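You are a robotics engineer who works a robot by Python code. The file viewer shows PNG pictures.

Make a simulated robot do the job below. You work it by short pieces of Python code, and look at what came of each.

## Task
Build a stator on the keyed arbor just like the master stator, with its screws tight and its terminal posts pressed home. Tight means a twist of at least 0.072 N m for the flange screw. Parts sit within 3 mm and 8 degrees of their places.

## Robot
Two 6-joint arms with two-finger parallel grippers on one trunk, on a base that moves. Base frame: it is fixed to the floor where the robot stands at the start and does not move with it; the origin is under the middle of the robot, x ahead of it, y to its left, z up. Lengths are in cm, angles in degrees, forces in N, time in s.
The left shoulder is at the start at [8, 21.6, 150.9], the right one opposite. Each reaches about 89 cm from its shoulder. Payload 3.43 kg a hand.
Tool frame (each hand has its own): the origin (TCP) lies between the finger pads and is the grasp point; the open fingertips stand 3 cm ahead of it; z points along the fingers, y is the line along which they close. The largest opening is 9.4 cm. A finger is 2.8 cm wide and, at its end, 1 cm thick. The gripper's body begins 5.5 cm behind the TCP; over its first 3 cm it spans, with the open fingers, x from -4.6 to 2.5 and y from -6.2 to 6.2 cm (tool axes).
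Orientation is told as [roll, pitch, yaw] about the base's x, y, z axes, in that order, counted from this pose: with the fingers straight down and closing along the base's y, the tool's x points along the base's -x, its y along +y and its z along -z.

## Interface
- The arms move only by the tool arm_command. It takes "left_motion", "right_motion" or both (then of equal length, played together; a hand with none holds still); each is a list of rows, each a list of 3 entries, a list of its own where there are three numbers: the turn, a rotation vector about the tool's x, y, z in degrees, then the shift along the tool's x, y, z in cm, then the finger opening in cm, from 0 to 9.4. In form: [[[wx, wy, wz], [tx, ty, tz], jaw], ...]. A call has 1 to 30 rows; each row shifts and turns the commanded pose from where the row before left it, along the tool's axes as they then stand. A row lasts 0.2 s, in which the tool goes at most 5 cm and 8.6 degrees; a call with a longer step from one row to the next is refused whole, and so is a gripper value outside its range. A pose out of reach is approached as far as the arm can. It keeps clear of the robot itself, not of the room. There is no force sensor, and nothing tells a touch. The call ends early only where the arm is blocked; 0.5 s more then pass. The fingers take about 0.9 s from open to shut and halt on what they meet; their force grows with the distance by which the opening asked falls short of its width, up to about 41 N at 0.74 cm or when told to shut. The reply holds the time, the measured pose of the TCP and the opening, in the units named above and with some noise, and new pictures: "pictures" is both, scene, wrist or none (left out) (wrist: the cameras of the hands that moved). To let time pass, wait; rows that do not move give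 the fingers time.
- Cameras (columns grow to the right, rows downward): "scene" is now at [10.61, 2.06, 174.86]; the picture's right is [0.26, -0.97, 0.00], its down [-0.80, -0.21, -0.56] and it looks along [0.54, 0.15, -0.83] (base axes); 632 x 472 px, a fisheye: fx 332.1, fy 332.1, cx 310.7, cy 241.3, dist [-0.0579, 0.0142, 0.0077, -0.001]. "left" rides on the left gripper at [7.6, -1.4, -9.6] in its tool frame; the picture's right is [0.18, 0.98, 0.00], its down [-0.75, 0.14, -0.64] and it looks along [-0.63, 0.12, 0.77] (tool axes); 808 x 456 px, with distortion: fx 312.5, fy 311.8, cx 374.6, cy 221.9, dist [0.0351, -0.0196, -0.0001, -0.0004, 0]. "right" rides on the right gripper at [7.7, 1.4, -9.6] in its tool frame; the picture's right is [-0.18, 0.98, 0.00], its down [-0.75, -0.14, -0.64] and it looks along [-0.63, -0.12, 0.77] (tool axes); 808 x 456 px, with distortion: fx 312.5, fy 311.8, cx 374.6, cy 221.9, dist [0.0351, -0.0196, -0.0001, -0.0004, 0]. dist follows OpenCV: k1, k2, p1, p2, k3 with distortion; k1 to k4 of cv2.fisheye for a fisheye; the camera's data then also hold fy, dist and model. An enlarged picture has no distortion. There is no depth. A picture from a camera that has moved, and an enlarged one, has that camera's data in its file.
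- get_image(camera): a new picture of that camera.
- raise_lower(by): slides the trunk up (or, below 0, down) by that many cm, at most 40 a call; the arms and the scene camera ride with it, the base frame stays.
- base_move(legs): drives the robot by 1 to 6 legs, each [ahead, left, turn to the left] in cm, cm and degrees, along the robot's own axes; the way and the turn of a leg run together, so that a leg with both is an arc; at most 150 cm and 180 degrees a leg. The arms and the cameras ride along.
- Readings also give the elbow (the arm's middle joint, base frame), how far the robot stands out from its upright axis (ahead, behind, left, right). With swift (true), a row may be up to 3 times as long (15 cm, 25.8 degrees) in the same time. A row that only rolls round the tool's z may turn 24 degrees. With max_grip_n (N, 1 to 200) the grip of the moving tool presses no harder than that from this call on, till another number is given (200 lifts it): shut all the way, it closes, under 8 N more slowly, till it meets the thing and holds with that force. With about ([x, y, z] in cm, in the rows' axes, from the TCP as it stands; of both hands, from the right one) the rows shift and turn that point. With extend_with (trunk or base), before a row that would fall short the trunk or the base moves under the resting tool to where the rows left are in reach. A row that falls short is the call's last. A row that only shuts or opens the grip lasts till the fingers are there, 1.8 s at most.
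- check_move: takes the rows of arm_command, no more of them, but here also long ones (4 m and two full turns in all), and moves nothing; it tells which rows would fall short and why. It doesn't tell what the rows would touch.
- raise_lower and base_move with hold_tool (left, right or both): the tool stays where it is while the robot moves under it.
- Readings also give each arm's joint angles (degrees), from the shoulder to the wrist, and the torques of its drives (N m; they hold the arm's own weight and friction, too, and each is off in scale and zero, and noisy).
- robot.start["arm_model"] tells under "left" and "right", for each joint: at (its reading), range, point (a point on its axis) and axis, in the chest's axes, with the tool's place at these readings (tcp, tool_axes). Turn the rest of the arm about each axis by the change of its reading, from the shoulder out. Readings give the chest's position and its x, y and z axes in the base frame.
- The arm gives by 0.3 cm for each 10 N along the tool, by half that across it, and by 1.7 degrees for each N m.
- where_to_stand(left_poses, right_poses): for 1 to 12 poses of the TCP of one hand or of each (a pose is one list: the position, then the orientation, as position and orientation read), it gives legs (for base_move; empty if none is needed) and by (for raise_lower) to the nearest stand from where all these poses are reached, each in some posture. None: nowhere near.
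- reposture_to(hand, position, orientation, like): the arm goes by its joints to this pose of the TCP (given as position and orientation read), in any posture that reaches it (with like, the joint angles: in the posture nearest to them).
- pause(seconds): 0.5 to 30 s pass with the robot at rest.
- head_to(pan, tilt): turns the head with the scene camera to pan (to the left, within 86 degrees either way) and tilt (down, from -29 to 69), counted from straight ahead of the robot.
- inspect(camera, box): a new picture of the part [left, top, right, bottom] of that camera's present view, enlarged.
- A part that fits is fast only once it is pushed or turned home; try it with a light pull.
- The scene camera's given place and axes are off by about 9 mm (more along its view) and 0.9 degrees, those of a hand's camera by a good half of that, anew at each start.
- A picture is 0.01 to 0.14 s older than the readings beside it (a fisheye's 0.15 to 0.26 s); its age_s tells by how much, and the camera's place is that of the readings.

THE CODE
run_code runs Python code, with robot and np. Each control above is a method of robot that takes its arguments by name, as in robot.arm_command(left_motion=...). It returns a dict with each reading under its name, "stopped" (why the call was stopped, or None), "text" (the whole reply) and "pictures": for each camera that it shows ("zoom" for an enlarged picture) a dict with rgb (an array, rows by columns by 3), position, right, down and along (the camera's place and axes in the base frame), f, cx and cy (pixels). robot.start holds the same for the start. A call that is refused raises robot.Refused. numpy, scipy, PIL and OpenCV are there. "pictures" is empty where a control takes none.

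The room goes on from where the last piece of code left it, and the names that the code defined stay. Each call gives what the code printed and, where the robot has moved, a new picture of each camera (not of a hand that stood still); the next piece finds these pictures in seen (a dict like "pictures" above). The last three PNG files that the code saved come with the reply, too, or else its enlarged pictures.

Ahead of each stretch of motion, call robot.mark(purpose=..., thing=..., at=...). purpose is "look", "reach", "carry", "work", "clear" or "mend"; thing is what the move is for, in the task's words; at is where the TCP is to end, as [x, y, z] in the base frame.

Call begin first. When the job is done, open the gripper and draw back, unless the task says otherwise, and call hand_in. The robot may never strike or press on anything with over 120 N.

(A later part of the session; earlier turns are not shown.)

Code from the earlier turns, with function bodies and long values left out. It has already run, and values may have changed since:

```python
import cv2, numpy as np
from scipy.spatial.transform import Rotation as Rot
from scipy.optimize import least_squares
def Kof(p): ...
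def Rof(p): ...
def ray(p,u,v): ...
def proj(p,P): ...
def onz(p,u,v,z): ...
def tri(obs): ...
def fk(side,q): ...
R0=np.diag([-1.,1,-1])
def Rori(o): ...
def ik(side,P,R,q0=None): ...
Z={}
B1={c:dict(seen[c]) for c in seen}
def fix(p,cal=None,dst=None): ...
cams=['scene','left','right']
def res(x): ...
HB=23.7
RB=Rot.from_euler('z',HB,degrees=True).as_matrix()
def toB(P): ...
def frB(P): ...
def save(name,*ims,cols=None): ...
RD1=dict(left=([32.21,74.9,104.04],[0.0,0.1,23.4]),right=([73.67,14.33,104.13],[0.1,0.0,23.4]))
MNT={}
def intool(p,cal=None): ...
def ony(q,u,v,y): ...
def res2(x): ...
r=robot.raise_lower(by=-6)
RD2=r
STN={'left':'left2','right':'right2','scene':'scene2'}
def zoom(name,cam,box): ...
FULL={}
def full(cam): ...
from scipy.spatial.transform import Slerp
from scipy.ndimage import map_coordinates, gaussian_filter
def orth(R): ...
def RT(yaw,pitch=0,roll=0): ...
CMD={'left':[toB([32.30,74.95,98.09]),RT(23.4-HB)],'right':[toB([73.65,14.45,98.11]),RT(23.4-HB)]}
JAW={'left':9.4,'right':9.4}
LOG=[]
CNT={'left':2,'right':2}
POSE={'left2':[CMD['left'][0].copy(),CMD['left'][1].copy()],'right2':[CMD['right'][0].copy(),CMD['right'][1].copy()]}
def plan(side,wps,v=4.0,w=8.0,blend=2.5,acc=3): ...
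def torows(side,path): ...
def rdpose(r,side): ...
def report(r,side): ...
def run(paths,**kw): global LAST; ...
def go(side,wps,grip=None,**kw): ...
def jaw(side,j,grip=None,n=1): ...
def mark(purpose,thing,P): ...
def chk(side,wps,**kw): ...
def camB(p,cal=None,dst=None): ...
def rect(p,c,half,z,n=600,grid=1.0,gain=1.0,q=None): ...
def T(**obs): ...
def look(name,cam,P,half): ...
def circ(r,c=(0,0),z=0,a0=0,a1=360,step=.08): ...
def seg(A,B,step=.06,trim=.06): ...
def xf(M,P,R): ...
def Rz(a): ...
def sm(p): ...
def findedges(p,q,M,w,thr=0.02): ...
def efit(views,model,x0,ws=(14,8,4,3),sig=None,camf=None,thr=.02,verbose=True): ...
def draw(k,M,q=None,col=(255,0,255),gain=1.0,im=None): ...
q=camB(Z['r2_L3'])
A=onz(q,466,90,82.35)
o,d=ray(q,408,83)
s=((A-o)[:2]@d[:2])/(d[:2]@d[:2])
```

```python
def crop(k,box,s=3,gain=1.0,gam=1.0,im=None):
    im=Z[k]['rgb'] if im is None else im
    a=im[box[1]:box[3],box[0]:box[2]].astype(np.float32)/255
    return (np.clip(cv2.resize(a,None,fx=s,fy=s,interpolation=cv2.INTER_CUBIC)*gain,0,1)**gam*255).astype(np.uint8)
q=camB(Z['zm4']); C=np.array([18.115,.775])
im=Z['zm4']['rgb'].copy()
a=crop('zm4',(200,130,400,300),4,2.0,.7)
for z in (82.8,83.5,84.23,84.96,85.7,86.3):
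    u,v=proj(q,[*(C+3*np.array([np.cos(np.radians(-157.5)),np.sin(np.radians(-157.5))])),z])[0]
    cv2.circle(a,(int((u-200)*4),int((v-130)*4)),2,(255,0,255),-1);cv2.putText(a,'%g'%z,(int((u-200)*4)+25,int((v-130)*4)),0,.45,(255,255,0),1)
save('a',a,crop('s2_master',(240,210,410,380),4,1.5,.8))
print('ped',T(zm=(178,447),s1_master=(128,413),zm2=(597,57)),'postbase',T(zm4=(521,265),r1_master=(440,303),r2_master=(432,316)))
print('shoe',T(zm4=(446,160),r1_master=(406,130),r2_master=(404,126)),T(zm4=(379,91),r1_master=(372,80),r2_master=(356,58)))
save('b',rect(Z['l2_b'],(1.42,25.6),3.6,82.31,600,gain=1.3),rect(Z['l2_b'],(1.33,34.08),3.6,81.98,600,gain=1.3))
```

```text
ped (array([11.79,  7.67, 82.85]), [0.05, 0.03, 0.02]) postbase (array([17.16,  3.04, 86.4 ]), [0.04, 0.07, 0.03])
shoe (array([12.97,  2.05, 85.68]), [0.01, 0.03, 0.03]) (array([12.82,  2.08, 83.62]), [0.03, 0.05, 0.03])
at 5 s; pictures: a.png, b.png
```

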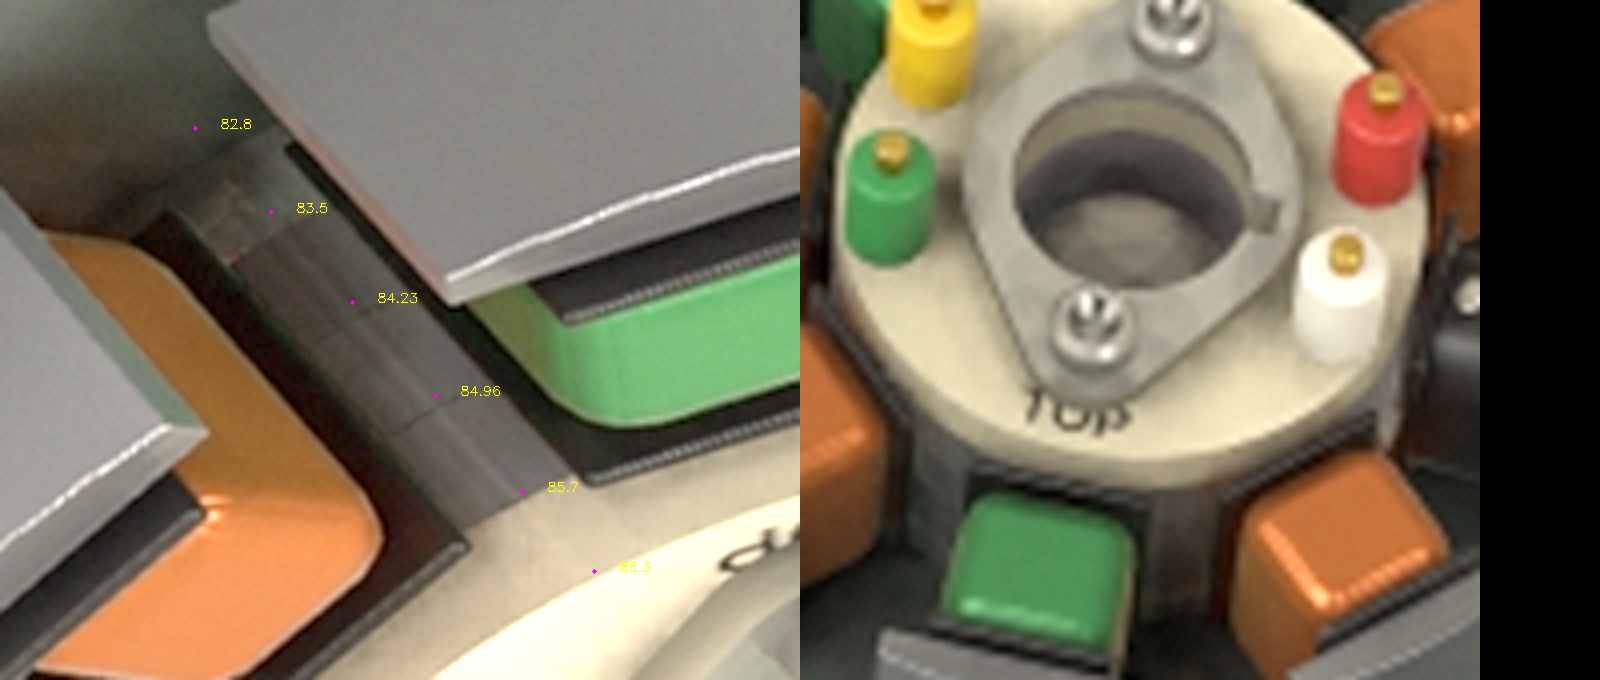

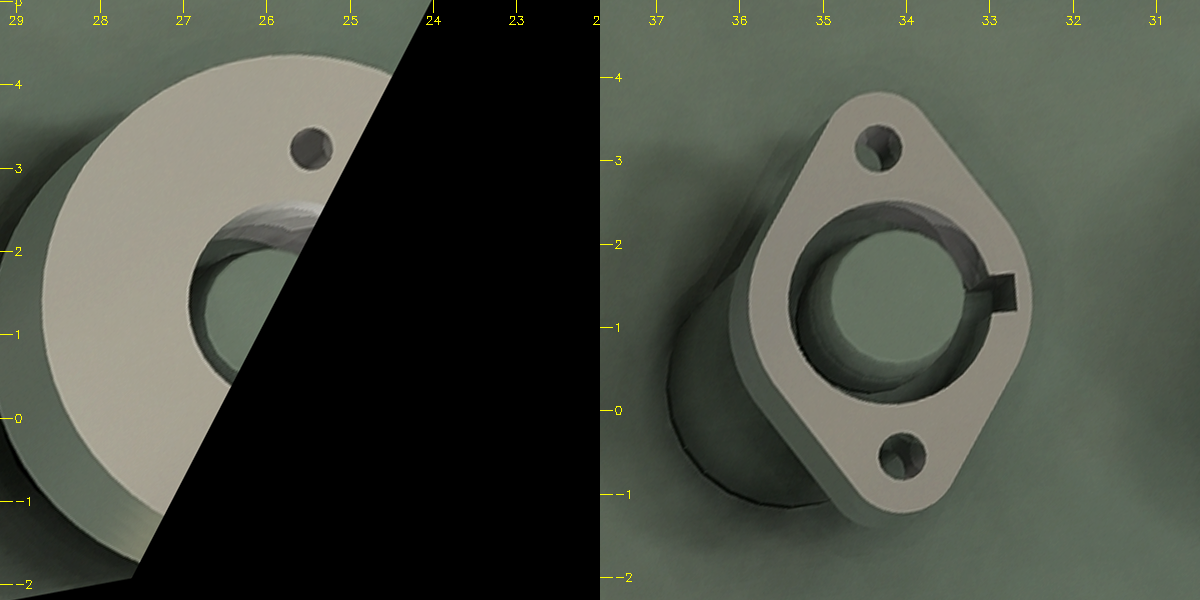

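```python
wl=[((1.42,25.6,90.3),-7.5,7.4)]; wr=[((-2.5,-38,94.5),0,5.0)]
print(chk('left',wl),chk('right',wr))
mark('reach','grey base plate of the stator',wl[0][0])
run({'left':plan('left',wl),'right':plan('right',wr,v=3)})
for c in cams: full(c)
```

```text
every row is in reach every row is in reach
left left3 t 8.0 cmd [ 1.42 25.6  90.3 ] err [ 0.09 -0.13  0.21] [ 0.   0.  -0.1] w 7.42 q [19.1, 2.9, 0.0, 97.3, 0.0, -100.3, -26.3] tq [0.05, 8.86, -0.27, 6.04, 0.01, -0.1, 0.0] chest 144.79  
right right3 t 8.0 cmd [ -2.5 -38.   94.5] err [ 0.06 -0.05  0.13] [ 0.1  0.3 -0. ] w 4.99 q [14.6, -3.4, 0.0, 111.8, 0.0, -108.7, -14.8] tq [0.0, 5.42, -0.57, 5.83, -0.09, 0.12, -0.05] chest 144.79
at 8 s; pictures: scene, right, left
```

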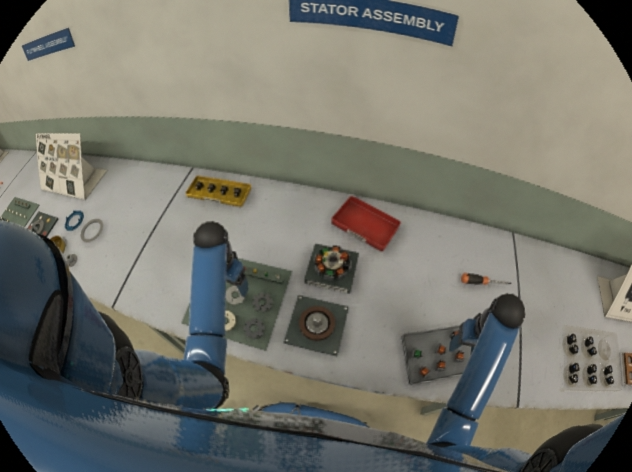

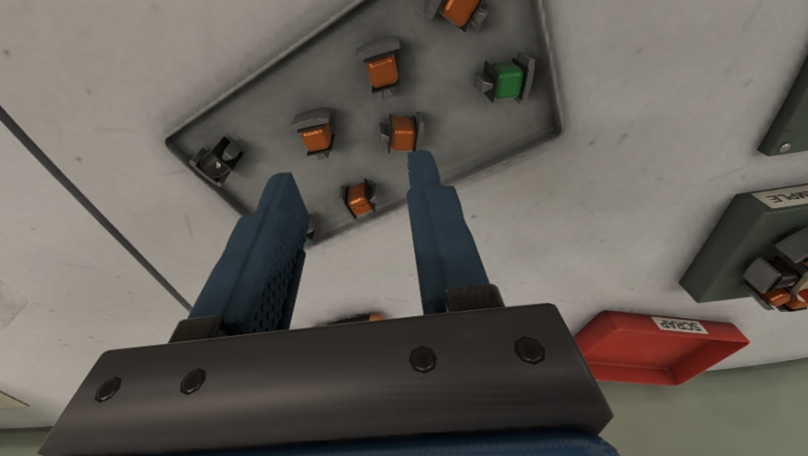

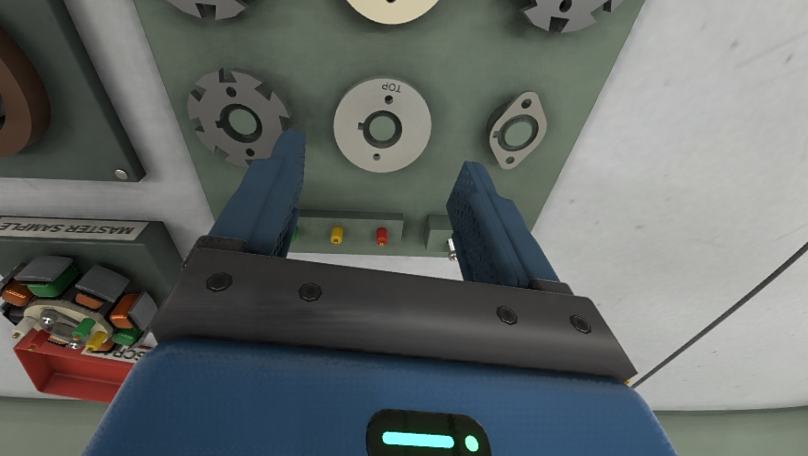

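```python
look('l3_g','left',(1.42,25.6,82.3),3.6); look('l3_L3','left',(1.6,17.1,82.35),3.6); look('l3_f','left',(1.33,34.1,82),3.2); zoom('l3_m','left',[0,235,180,365])
zoom('l3_fa','left',[220,110,380,270]); zoom('l3_fb','left',[410,140,570,300]); zoom('l3_ar','left',[0,20,200,190]); zoom('l3_p','left',[285,195,470,275])
zoom('r3_a','right',[345,0,550,115]); zoom('r3_b','right',[280,90,450,185]); zoom('r3_c','right',[170,115,290,200]); zoom('r3_d','right',[290,160,420,245])
def bore(rb=1.22,kw=.23,kr=1.54):
    a=np.degrees(np.arcsin(kw/rb)); y0=-np.sqrt(rb**2-kw**2)
    return np.r_[circ(rb,a0=-90+a+3,a1=270-a-3),seg((kw,y0,0),(kw,-kr,0),.03,.04),seg((-kw,y0,0),(-kw,-kr,0),.03,.04),seg((-kw,-kr,0),(kw,-kr,0),.03,.04)]
def m_base(R=3.0,rb=1.22,h=1.86,rh=.25): return np.r_[circ(R),bore(rb),circ(rh,(h,0),step=.04),circ(rh,(-h,0),step=.04)]
def m_lam(R=3.0,rb=1.22,h=1.86,rh=.28,r0=2.36,w0=.48,w1=.335):
    o=[bore(rb),circ(rh,(h,0),step=.04),circ(rh,(-h,0),step=.04)];r1=np.sqrt(R**2-w1**2)
    one=np.r_[seg((r0,-w0,0),(r0,w0,0)),seg((r0,w0,0),(r1,w1,0)),seg((r0,-w0,0),(r1,-w1,0))]
    return np.concatenate(o+[xf(one,np.zeros(3),Rz(45*k)) for k in range(8)])
mg=lambda x,k: xf(m_base(*x[4:8]),x[:3],Rz(x[3]))
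xg=efit(['l3_g'],mg,[1.42,25.6,82.31,-7.5,3,1.22,1.86,.25],ws=(24,12,6,3),sig=[9,9,.001,99,9,9,9,9])
xg2=efit(['l3_g','l2_b'],mg,xg,ws=(14,8,4,3))
ml=lambda x,k: xf(m_lam(*x[4:]),x[:3],Rz(x[3]))
xl=efit(['l3_L3'],ml,[1.63,17.13,82.4,4,3,1.22,1.86,.28,2.36,.48,.335],ws=(24,12,6,3),sig=[9,9,.001,99]+[.2]*7)
save('a',draw('l3_g',mg(xg2,0)),draw('l3_L3',ml(xl,0)),Z['l3_m']['rgb'],Z['l3_p']['rgb'],cols=2)
```

```text
Traceback (most recent call last):
  File "code23", line 14, in <module>
    xg=efit(['l3_g'],mg,[1.42,25.6,82.31,-7.5,3,1.22,1.86,.25],ws=(24,12,6,3),sig=[9,9,.001,99,9,9,9,9])
  File "code20", line 127, in efit
    s=least_squares(g,x,diff_step=None,x_scale=1.0);x=s.x
  File "code20", line 125, in g
    r=f(x);r=np.sign(r)*sc*np.sqrt(np.log1p((r/sc)**2))
  File "code20", line 121, in f
    o=[((proj(camf(x,k),model(x,k)[:,:3])-E[k][1])*E[k][2]).sum(1)[E[k][0]] for k in views]
         ~~~~~~~~~~~~~~~~~~~~~~~~~~~~~~~~^~~~~~~~
ValueError: operands could not be broadcast together with shapes (402,2) (438,2)
at 8 s; pictures: 069_zoom.png, 070_zoom.png, 071_zoom.png
```

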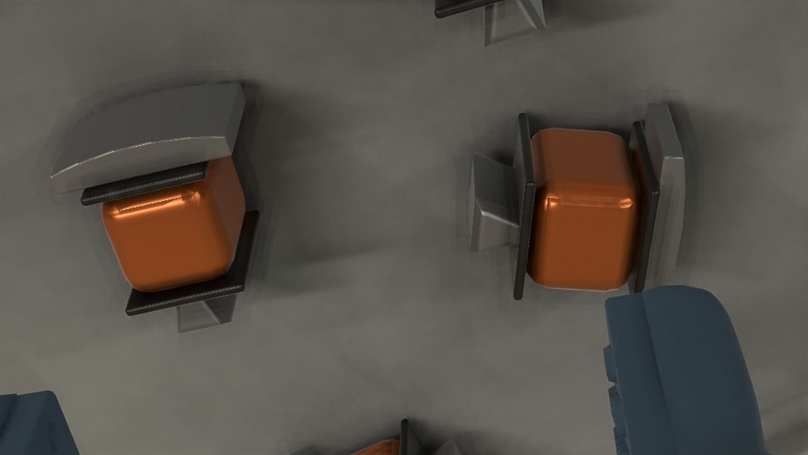

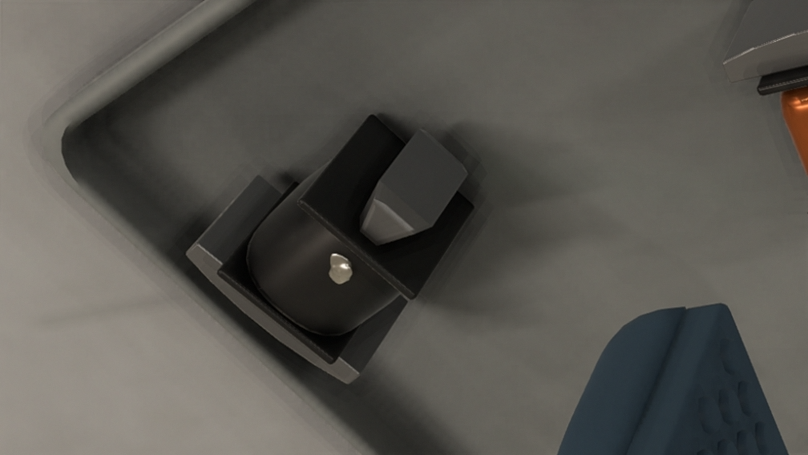

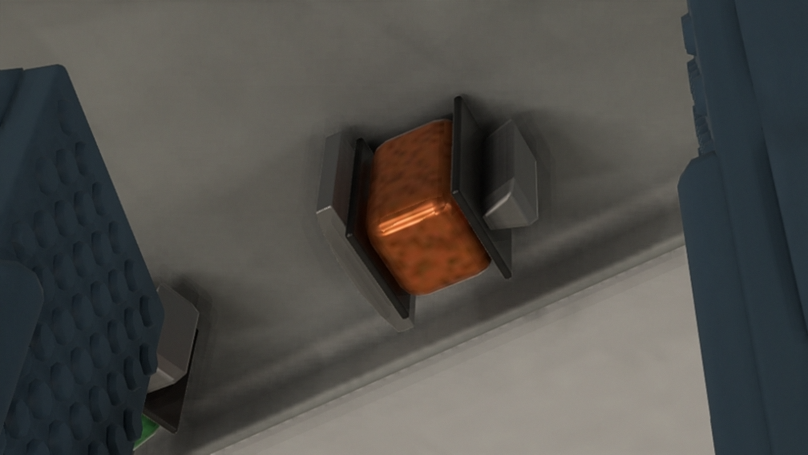

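```python
def circ(r,c=(0,0),z=0,a0=0,a1=360,n=60):
    a=np.radians(a0+(a1-a0)*(np.arange(n)+.5)/n)
    return np.c_[c[0]+r*np.cos(a),c[1]+r*np.sin(a),np.full(n,z),-np.sin(a),np.cos(a),np.zeros(n)]
def seg(A,B,n=8,trim=.12):
    A,B=np.array(A,float),np.array(B,float);d=(B-A)/np.linalg.norm(B-A);s=np.linspace(trim,1-trim,n)
    return np.c_[A+s[:,None]*(B-A),np.tile(d,(n,1))]
def bore(rb=1.22,kw=.23,kr=1.54):
    y0=-np.sqrt(rb**2-kw**2)
    return np.r_[circ(rb,a0=-76,a1=256,n=70),seg((kw,y0,0),(kw,-kr,0)),seg((-kw,y0,0),(-kw,-kr,0)),seg((-kw,-kr,0),(kw,-kr,0))]
def m_base(R=3.0,rb=1.22,h=1.86,rh=.25): return np.r_[circ(R,n=150),bore(rb),circ(rh,(h,0),n=30),circ(rh,(-h,0),n=30)]
def m_lam(R=3.0,rb=1.22,h=1.86,rh=.28,r0=2.36,w0=.48,w1=.335):
    o=[bore(rb),circ(rh,(h,0),n=30),circ(rh,(-h,0),n=30)];r1=2.98
    one=np.r_[seg((r0,-w0,0),(r0,w0,0),12),seg((r0,w0,0),(r1,w1,0)),seg((r0,-w0,0),(r1,-w1,0))]
    return np.concatenate(o+[xf(one,np.zeros(3),Rz(45*k)) for k in range(8)])
mg=lambda x,k: xf(m_base(*x[4:8]),x[:3],Rz(x[3]))
xg=efit(['l3_g'],mg,[1.42,25.6,82.31,-7.5,3,1.22,1.86,.25],ws=(24,12,6,3),sig=[9,9,.001,99,9,9,9,9])
xg2=efit(['l3_g','l2_b'],mg,xg,ws=(14,8,4,3))
ml=lambda x,k: xf(m_lam(*x[4:]),x[:3],Rz(x[3]))
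xl=efit(['l3_L3'],ml,[1.63,17.13,82.4,4,3,1.22,1.86,.28,2.36,.48,.335],ws=(24,12,6,3),sig=[9,9,.001,99]+[.2]*7)
save('a',draw('l3_g',mg(xg2,0)),draw('l3_L3',ml(xl,0)),Z['l3_m']['rgb'],Z['l3_p']['rgb'],cols=2)
```

```text
fit [ 1.436 25.708 82.31  -7.531  2.933  1.205  1.833  0.248] n 296 of 304 med 0.11 inl 1.0
fit [ 1.442 25.709 82.293 -7.577  2.936  1.206  1.834  0.249] n 417 of 608 med 0.17 inl 0.89
fit [ 1.53  17.321 82.4    4.486  3.     1.209  1.837  0.279  2.335  0.482  0.304] n 333 of 378 med 0.13 inl 0.98
at 8 s; pictures: a.png
```

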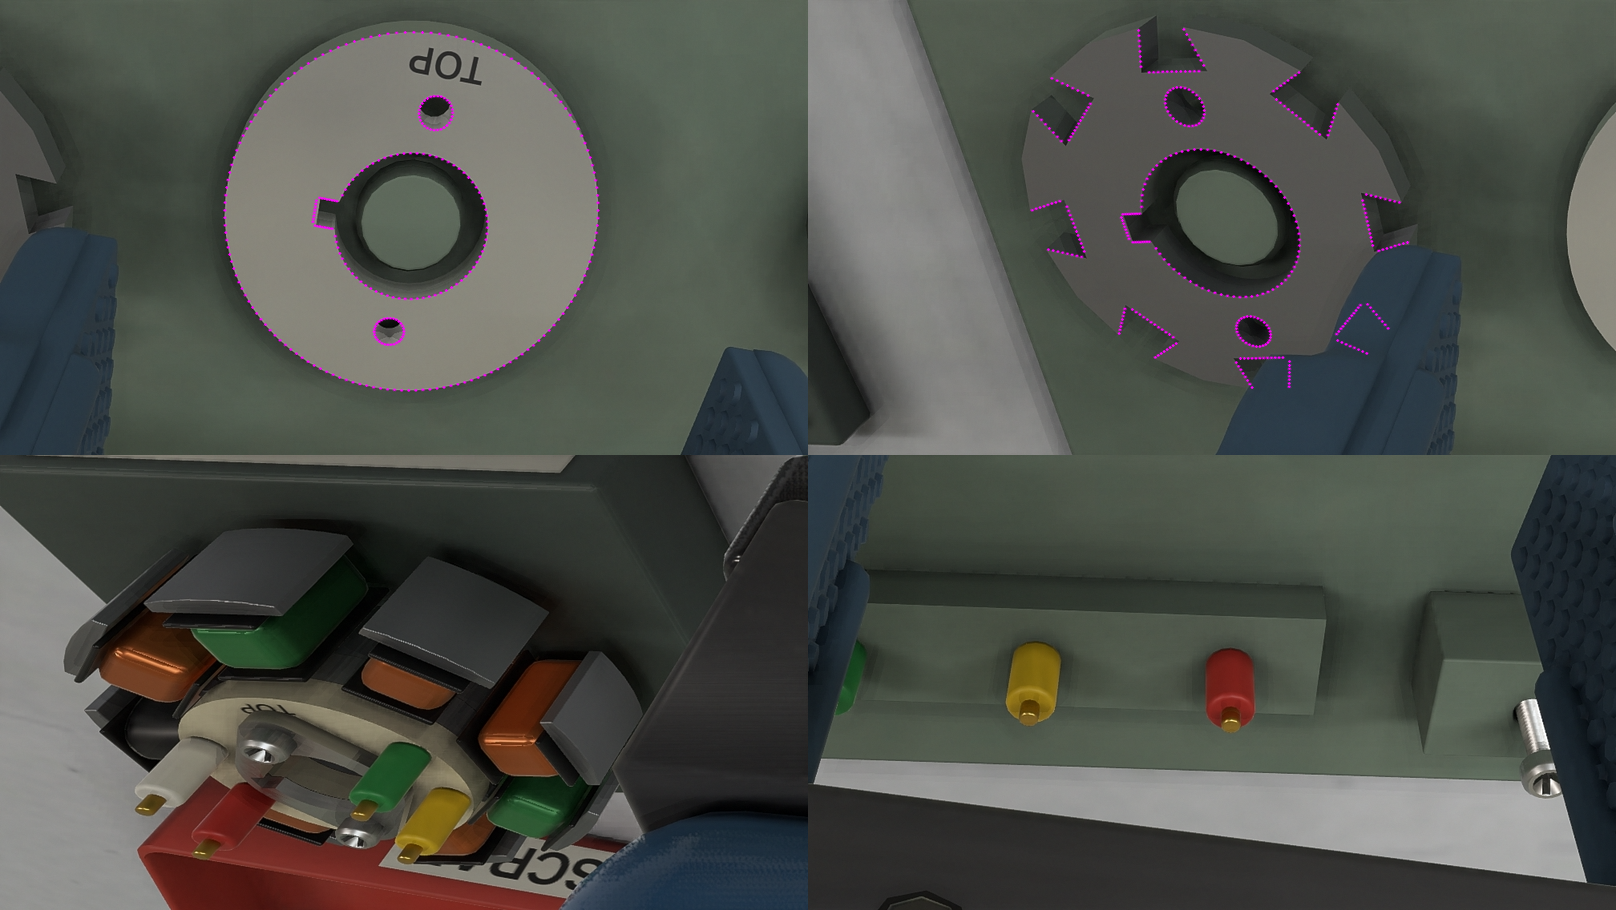

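```python
P=(1.44,25.71,84.8)
mark('reach','grey base plate of the stator',P)
go('left',[((1.44,25.71,87.5),-7.55,7.1),(P,-7.55,6.9)],v=2.5)
look('l4_g','left',(1.44,25.71,82.3),3.8)
xg3=efit(['l4_g'],mg,xg2,ws=(20,10,4,3),sig=[9,9,9,99,.0001,.01,.01,.01])
xg4=efit(['l4_g','l3_g'],mg,xg3,ws=(6,4,3))
```

```text
left left4 t 9.5 cmd [ 1.44 25.71 84.8 ] err [ 0.28 -0.03 -0.02] [-0.1  0.2  0.1] w 7.31 q [19.2, 3.4, 0.0, 86.7, 0.0, -90.3, -26.4] tq [-0.35, 9.46, -0.12, 5.82, -0.07, -0.22, 0.15] chest 144.79  
fit [ 1.347 25.739 82.288 -7.534  2.936  1.206  1.835  0.249] n 286 of 304 med 0.15 inl 0.99
fit [ 1.653 25.763 81.792 -7.533  3.049  1.252  1.904  0.258] n 514 of 608 med 0.28 inl 0.8
at 10 s; pictures: scene, left, 073_zoom.png
```

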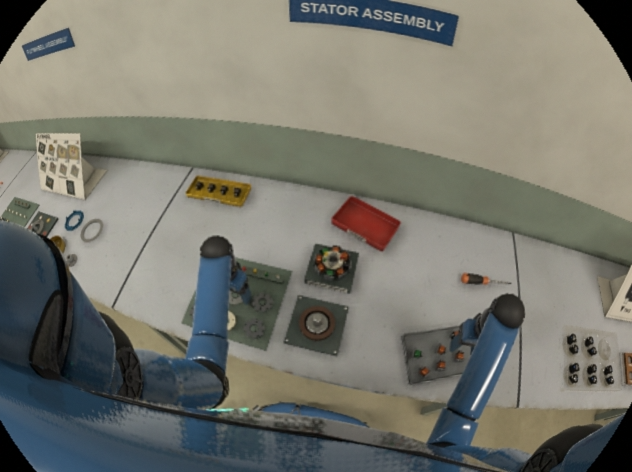

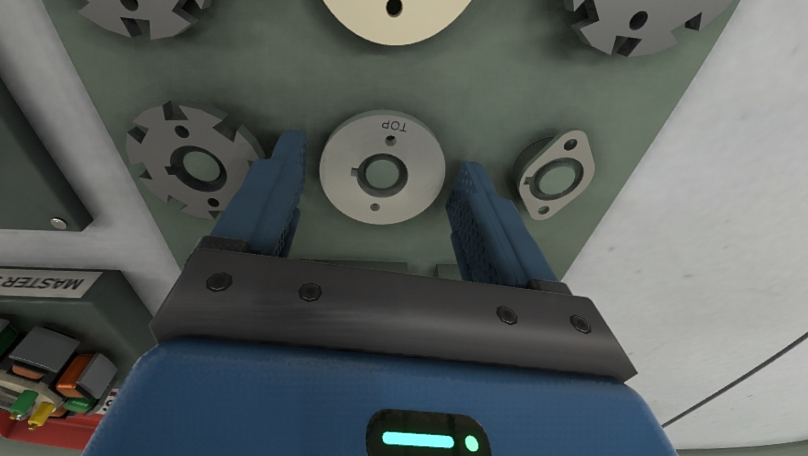

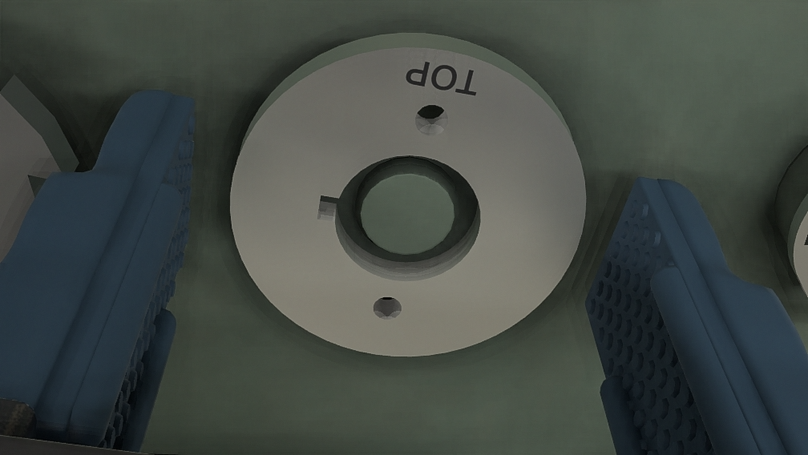

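```python
_plan=plan
def plan(side,wps,**kw):
    # jaw: jump to the value of the segment's end point
    js=[JAW[side]]
    for wp in wps: js.append(wp[2] if len(wp)>2 and wp[2] is not None else js[-1])
    j0=JAW[side]; JAW[side]=0.0
    pa=_plan(side,[(wp[0],wp[1] if len(wp)>1 else None,float(i+1)) for i,wp in enumerate(wps)],**kw); JAW[side]=j0
    return [(p,r,js[int(np.clip(np.ceil(t-1e-9),1,len(wps)))]) for p,r,t in pa]
jaw('left',0,grip=20)
def camT(p):
    t,R=MNT[p['cam']]; q=dict(p); q.update(position=t,right=R[:,0],down=R[:,1],along=R[:,2]); return fix(q,None,np.zeros(6))
def Rv(v): return Rot.from_rotvec(np.radians(v)).as_matrix()
def Rxy(x): return Rv([x[4],x[5],0])@Rz(x[3])
def fit6(k,M,x0,ws=(20,10,4,3),sig=None,**kw):
    k=[k] if isinstance(k,str) else k
    return efit(k,lambda x,_:xf(M,x[:3],Rxy(x)),np.r_[x0,np.zeros(6-len(x0))],ws=ws,sig=sig,**kw)
def inhand(side,x):
    P,R=CMD[side]; return R.T@(x[:3]-P),R.T@Rxy(x)
MB=m_base(2.936,1.206,1.834,.249)
look('l5_g','left',(1.4,25.71,82.3),3.8)
x5=fit6('l5_g',MB,xg3[:4]); print(fit6('l4_g',MB,xg3[:4]),fit6('l3_g',MB,xg2[:4]))
H=inhand('left',x5); print(H)
save('a',draw('l5_g',xf(MB,x5[:3],Rxy(x5))))
```

```text
left left5 t 10.6 cmd [ 1.44 25.71 84.8 ] err [ 0.25  0.   -0.05] [-0.1  0.2  0.1] w 5.88 q [19.3, 3.4, 0.0, 86.7, 0.0, -90.3, -26.4] tq [-0.22, 8.32, -0.42, 5.77, -0.04, -0.07, 0.05] chest 144.79  
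fit [ 1.165 25.73  82.357 -6.657  0.198 -3.651] n 193 of 304 med 0.58 inl 0.71
fit [ 1.191 25.718 82.318 -6.374  0.264 -3.643] n 183 of 304 med 0.53 inl 0.73
fit [ 1.442 25.71  82.296 -7.544 -0.322  0.034] n 296 of 304 med 0.08 inl 1.0
[ 1.191 25.718 82.318 -6.374  0.264 -3.643] [ 1.442 25.71  82.296 -7.544 -0.322  0.034]
(array([ 0.276, -0.016,  2.443]), array([[-0.998,  0.016,  0.063],
       [ 0.015,  1.   , -0.012],
       [-0.063, -0.011, -0.998]]))
at 11 s; pictures: scene, left, a.png
```

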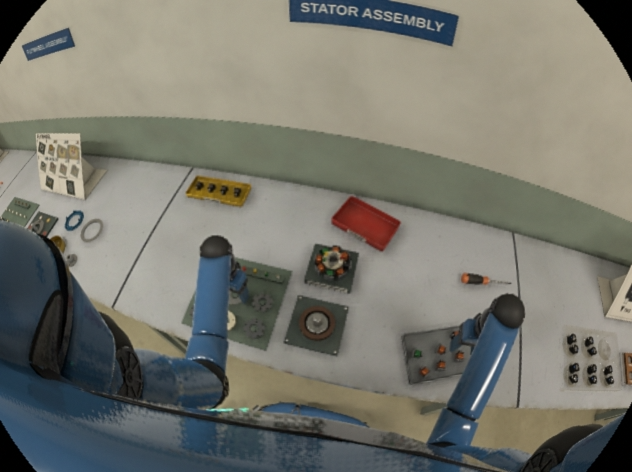

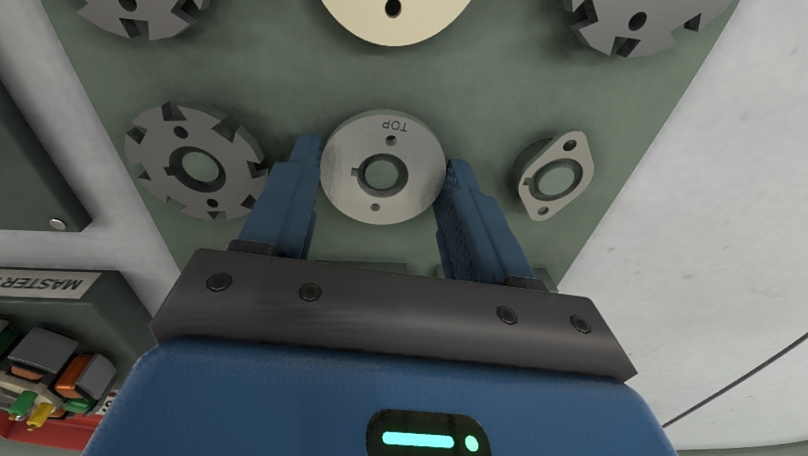

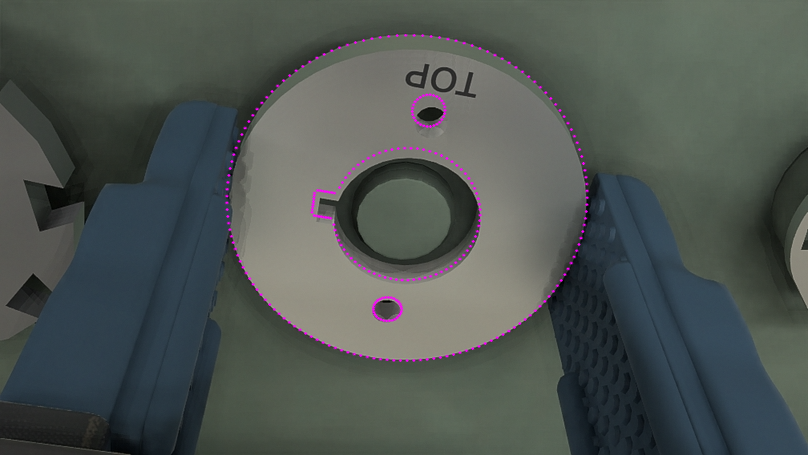

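```python
x5=fit6('l5_g',MB,xg3[:4],ws=(6,4,3)); x4=fit6('l4_g',MB,xg3[:4],ws=(5,4,3))
t_=efit(['l5_g'],lambda x,k:xf(circ(2.936,z=-x[0],a0=130,a1=230),x5[:3],Rxy(x5)),[.55],ws=(6,3))
H=inhand('left',x5); print(H)
save('a',draw('l5_g',xf(np.r_[MB,circ(2.936,z=-t_[0],a0=130,a1=230)],x5[:3],Rxy(x5))))
```

```text
fit [ 1.325 25.753 82.32  -7.59  -0.291 -0.182] n 282 of 304 med 0.08 inl 0.98
fit [ 1.352 25.741 82.28  -7.558 -0.273 -0.129] n 287 of 304 med 0.08 inl 0.98
fit [0.588] n 60 of 60 med 0.07 inl 1.0
(array([0.12 , 0.027, 2.48 ]), array([[-1.   , -0.001,  0.004],
       [-0.001,  1.   ,  0.005],
       [-0.004,  0.005, -1.   ]]))
at 11 s; pictures: a.png
```

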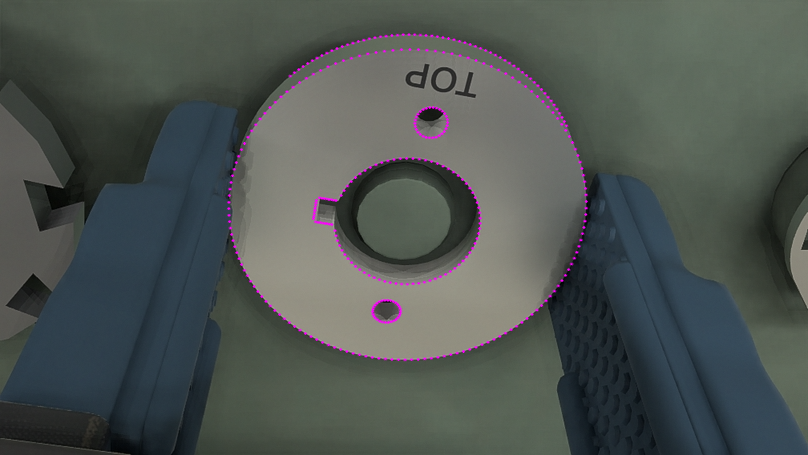

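```python
def m_arb(x):  # cx,cy,zring,Ro,Ri,zsh,Rs,ztop,Rt
    c=x[:2]
    return np.r_[circ(x[3],c,x[2],n=160),circ(x[4],c,x[2],n=120),circ(x[6],c,x[5],n=100),circ(x[8],c,x[7],n=50)]
xa0=[-.35,.59,82.7,4.85,3.55,82.45,2.85,86.15,.95]
vs=['za2','r2_arbor','s1_arbor','s2_arbor']
xa=efit(vs,lambda x,k:m_arb(x),xa0,ws=(12,8,5,3))
save('a',*[draw(k,m_arb(xa),gain=1.3) for k in vs],cols=2)
save('b',rect(Z['r2_arbor'],(1,.6),4,82.45,700,gain=1.5),rect(Z['s2_arbor'],(0,.6),4,82.45,700,gain=1.5))
```

```text
fit [-0.352  0.564 82.729  4.89   3.571 82.423  2.911 86.163  1.026] n 1284 of 1720 med 0.37 inl 0.87
at 11 s; pictures: a.png, b.png
```

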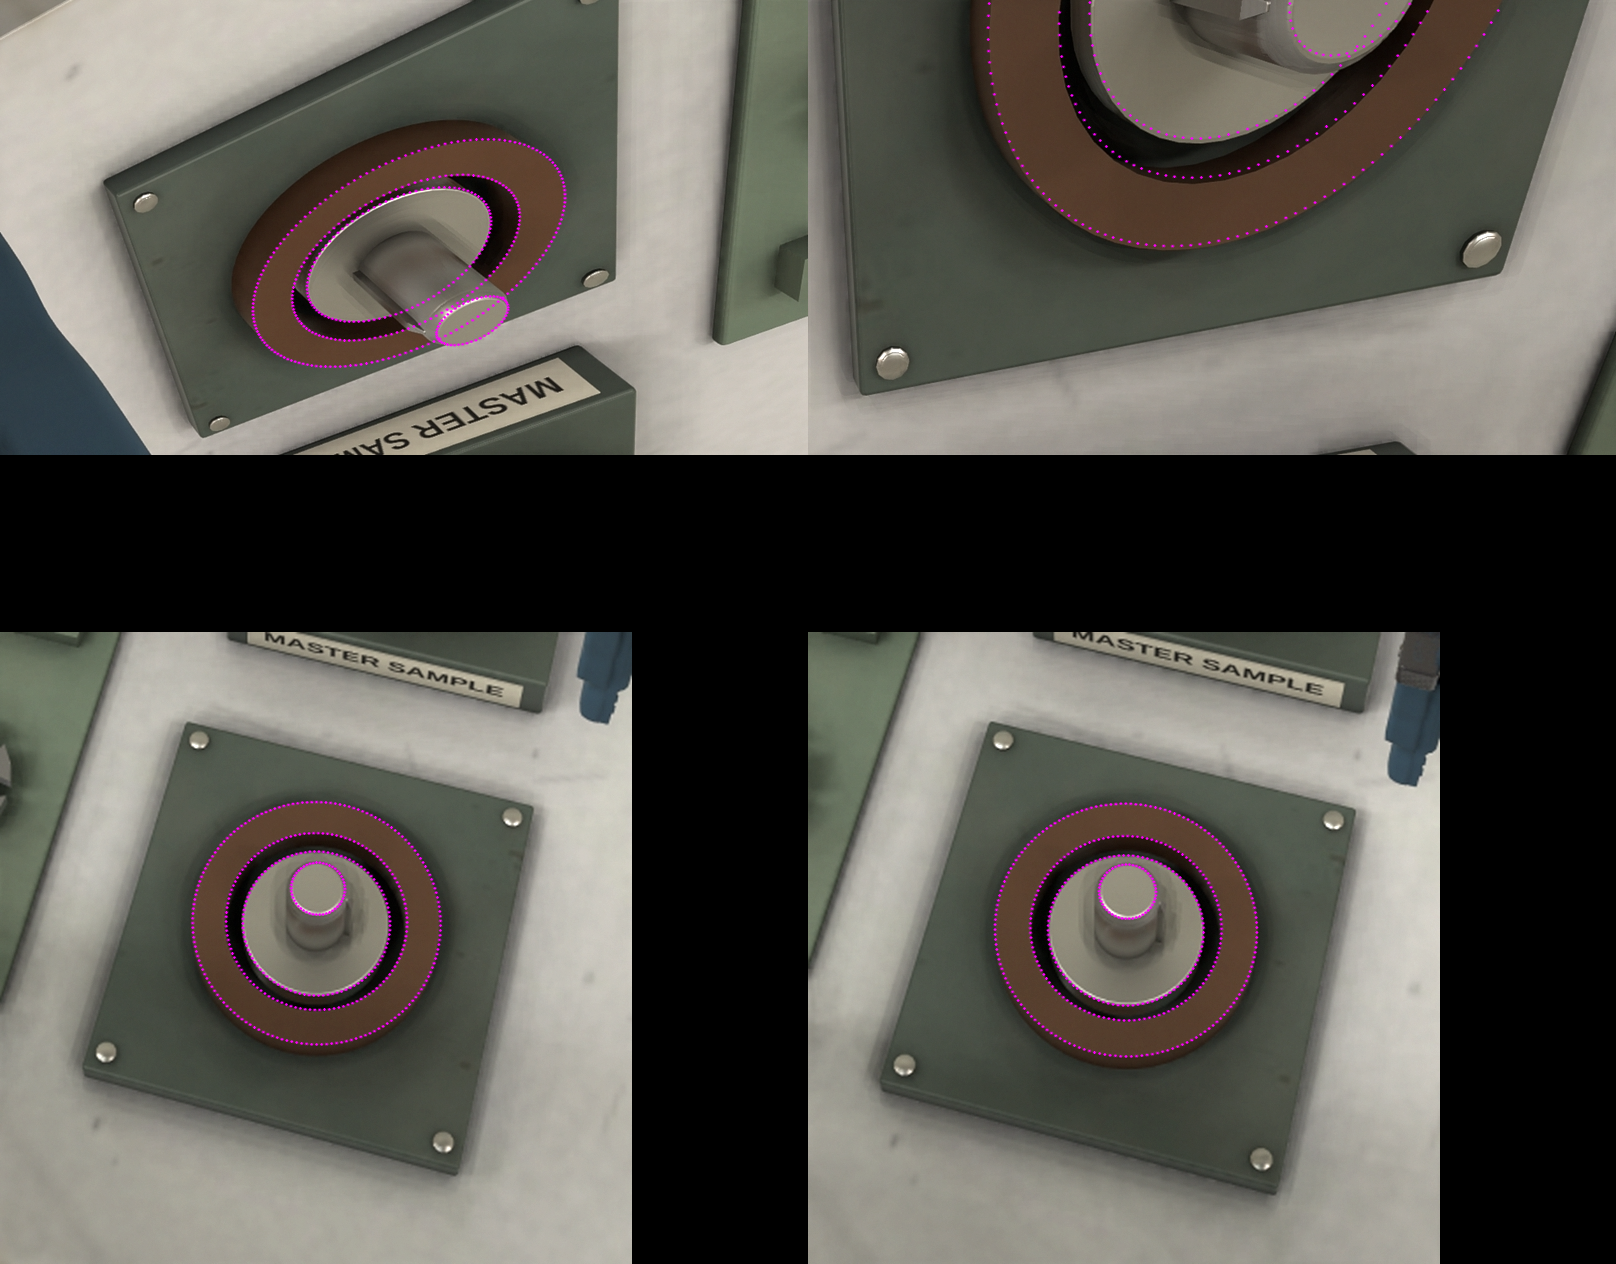

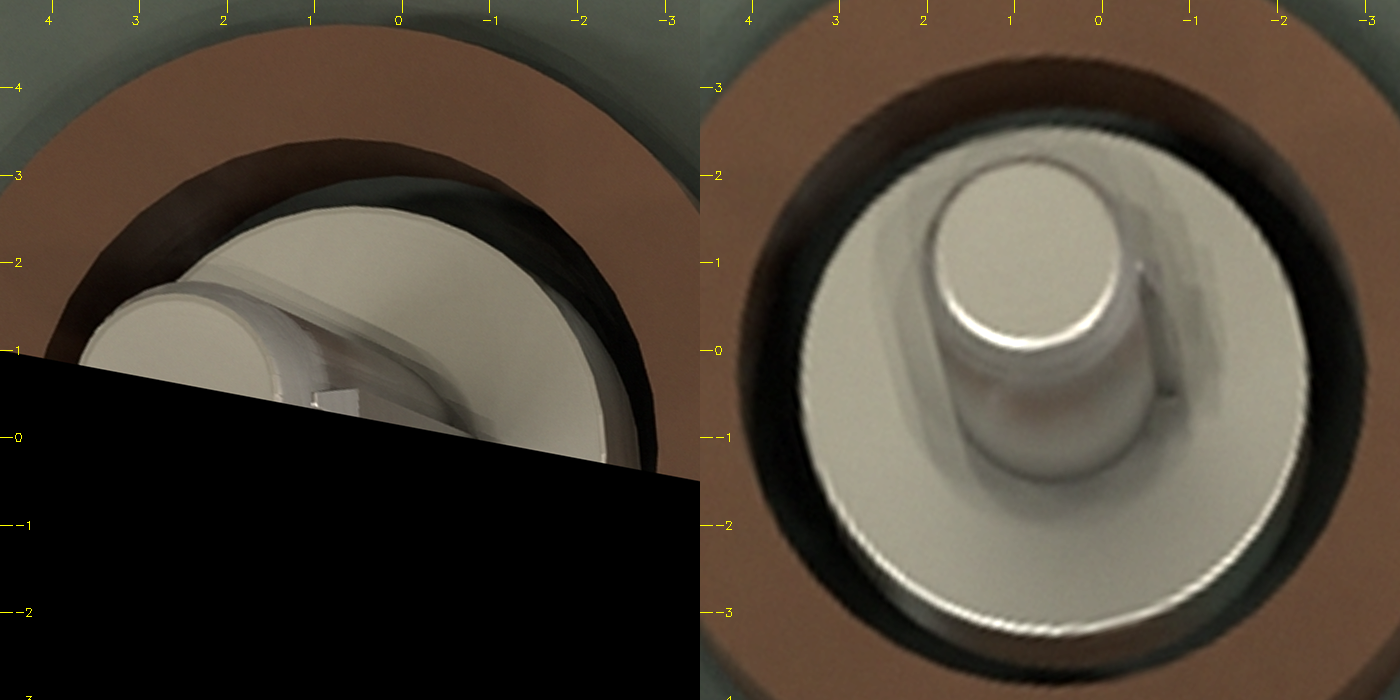

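```python
ARB=np.array([-.352,.564]); AY=0.7
def tcp_for(H,P,Robj):
    R=Robj@H[1].T; return np.array(P,float)-R@H[0],R
def flat(H):
    a=np.degrees(np.arctan2(H[1][1,0],-H[1][0,0])); return H[0],R0@Rz(a)
Hf=flat(H); P,R=tcp_for(Hf,[*ARB,87.6],Rz(AY)); print(P)
mark('carry','grey base plate onto the keyed arbor',P-[0,0,4])
c=CMD['left'][0]
go('left',[((c[0],c[1],90.6),),((P[0],P[1]+3,90.6),R),(P,R)],blend=3)
look('l6_a','left',(*ARB,84),6.0); look('l6_b','left',(*ARB,87.4),3.5); full('left')
def objpose(side,H):
    P,R=CMD[side]; Ro=R@H[1]; a=np.degrees(np.arctan2(Ro[1,0],Ro[0,0])); t=np.degrees(Rot.from_matrix(Ro@Rz(-a)).as_rotvec()); return np.r_[P+R@H[0],a,t[:2]]
x6=fit6('l6_b',MB,objpose('left',H),ws=(6,4,3)); print(inhand('left',x6))
save('a',draw('l6_a',m_arb(xa)),draw('l6_b',np.r_[m_arb(xa)[-50:]]),cols=1)
```

```text
[-0.232  0.538 90.08 ]
left left6 t 13.1 cmd [-0.23  0.54 90.08] err [ 0.06  0.18 -0.04] [-0.1 -0.1 -0.1] w 5.88 q [-20.3, 0.9, 0.0, 99.1, 0.1, -99.9, 21.2] tq [0.02, 8.0, -0.13, 6.47, 0.11, 0.03, 0.07] chest 144.79  
fit [-0.347  0.565 87.6    0.732 -0.258 -0.18 ] n 289 of 304 med 0.1 inl 0.98
(array([0.115, 0.028, 2.48 ]), array([[-1.   , -0.   ,  0.003],
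       [-0.   ,  1.   ,  0.005],
       [-0.003,  0.005, -1.   ]]))
at 13 s; pictures: scene, left, a.png
```

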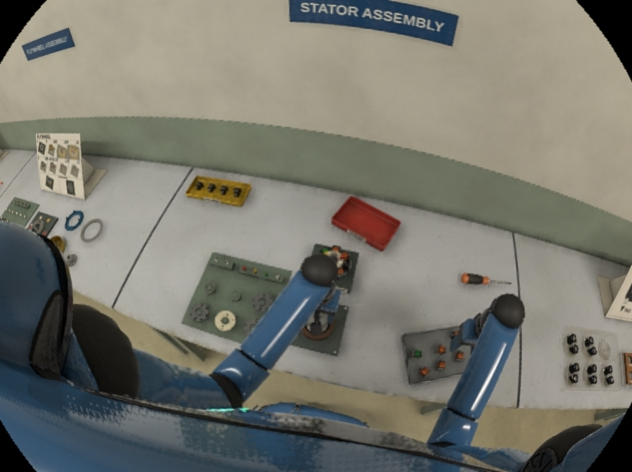

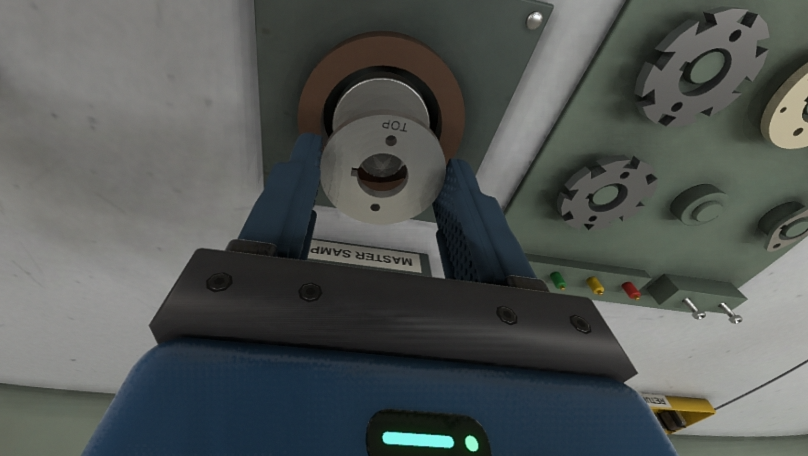

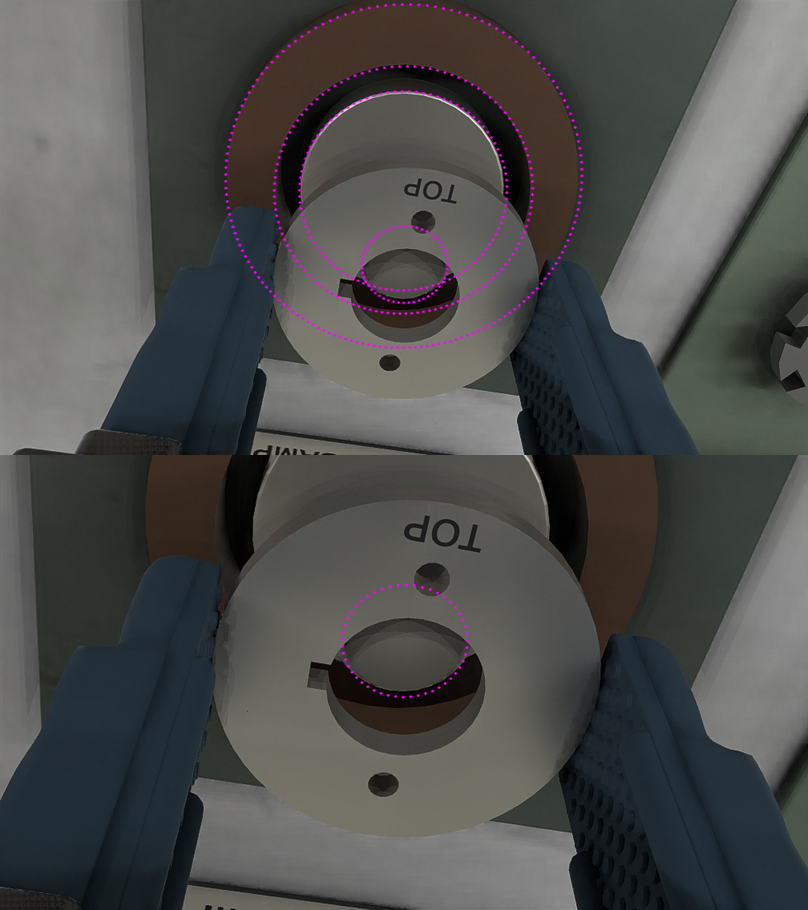

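```python
zoom('l6_L3','left',[535,145,680,240]); zoom('l6_L2','left',[600,0,808,135]); zoom('l6_p','left',[540,255,760,340]); zoom('l6_fa','left',[230,110,390,270]); zoom('l6_fb','left',[400,140,560,300])
ML=m_lam(3,1.209,1.837,.279,2.335,.482,.304)
xL3=fit6('l6_L3',ML,[1.53,17.32,82.4,4.5],ws=(16,8,4,3),sig=[1,1,.1,5,1,1])
xL2=fit6('l6_L2',ML,[-6.75,16.85,82.42,-1.7],ws=(16,8,4,3),sig=[1,1,.1,5,1,1])
print(fit6('l3_L3',ML,[1.53,17.32,82.4,4.5],ws=(6,4,3)))
def m_arbn(x):
    c=x[:2]
    return np.r_[circ(x[3],c,x[2],85,275,n=120),circ(x[4],c,x[2],115,245,n=70),circ(x[6],c,x[5],115,245,n=60)]
def shift(xa,d): y=np.array(xa,float);y[:2]+=d[:2];y[[2,5,7]]+=d[2];return y
d=efit(['l6_a'],lambda d,k:m_arbn(shift(xa,d)),[0,0,0],ws=(6,4,3))
xs=efit(['l6_a'],lambda x,k:m_arbn(x),shift(xa,d),ws=(4,3),sig=[1,1,1,.001,1,1,.01,1,1])
dt=efit(['l6_b'],lambda d,k:circ(1.03,ARB+d[:2],86.163,-60,60),[-.1,0],ws=(8,4,3))
save('a',draw('l6_L3',xf(ML,xL3[:3],Rxy(xL3))),draw('l6_L2',xf(ML,xL2[:3],Rxy(xL2))),draw('l6_a',m_arbn(xs)),Z['l6_p']['rgb'],cols=2)
```

```text
fit [ 1.376 17.129 82.393  6.354 -0.247  0.137] n 107 of 378 med 0.37 inl 0.73
fit [-6.754 16.563 82.363 -2.124 -0.207  0.011] n 372 of 378 med 0.08 inl 0.99
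fit [ 1.541 17.31  82.374  4.465 -0.294 -0.085] n 332 of 378 med 0.06 inl 0.98
[ 1.541 17.31  82.374  4.465 -0.294 -0.085]
fit [ 0.053 -0.018 -0.285] n 243 of 250 med 0.33 inl 0.9
fit [-0.297  0.546 82.437  4.89   3.582 82.217  2.908 85.878  1.026] n 250 of 250 med 0.13 inl 0.98
fit [-0.097 -0.062] n 55 of 60 med 0.44 inl 0.76
at 13 s; pictures: a.png
```

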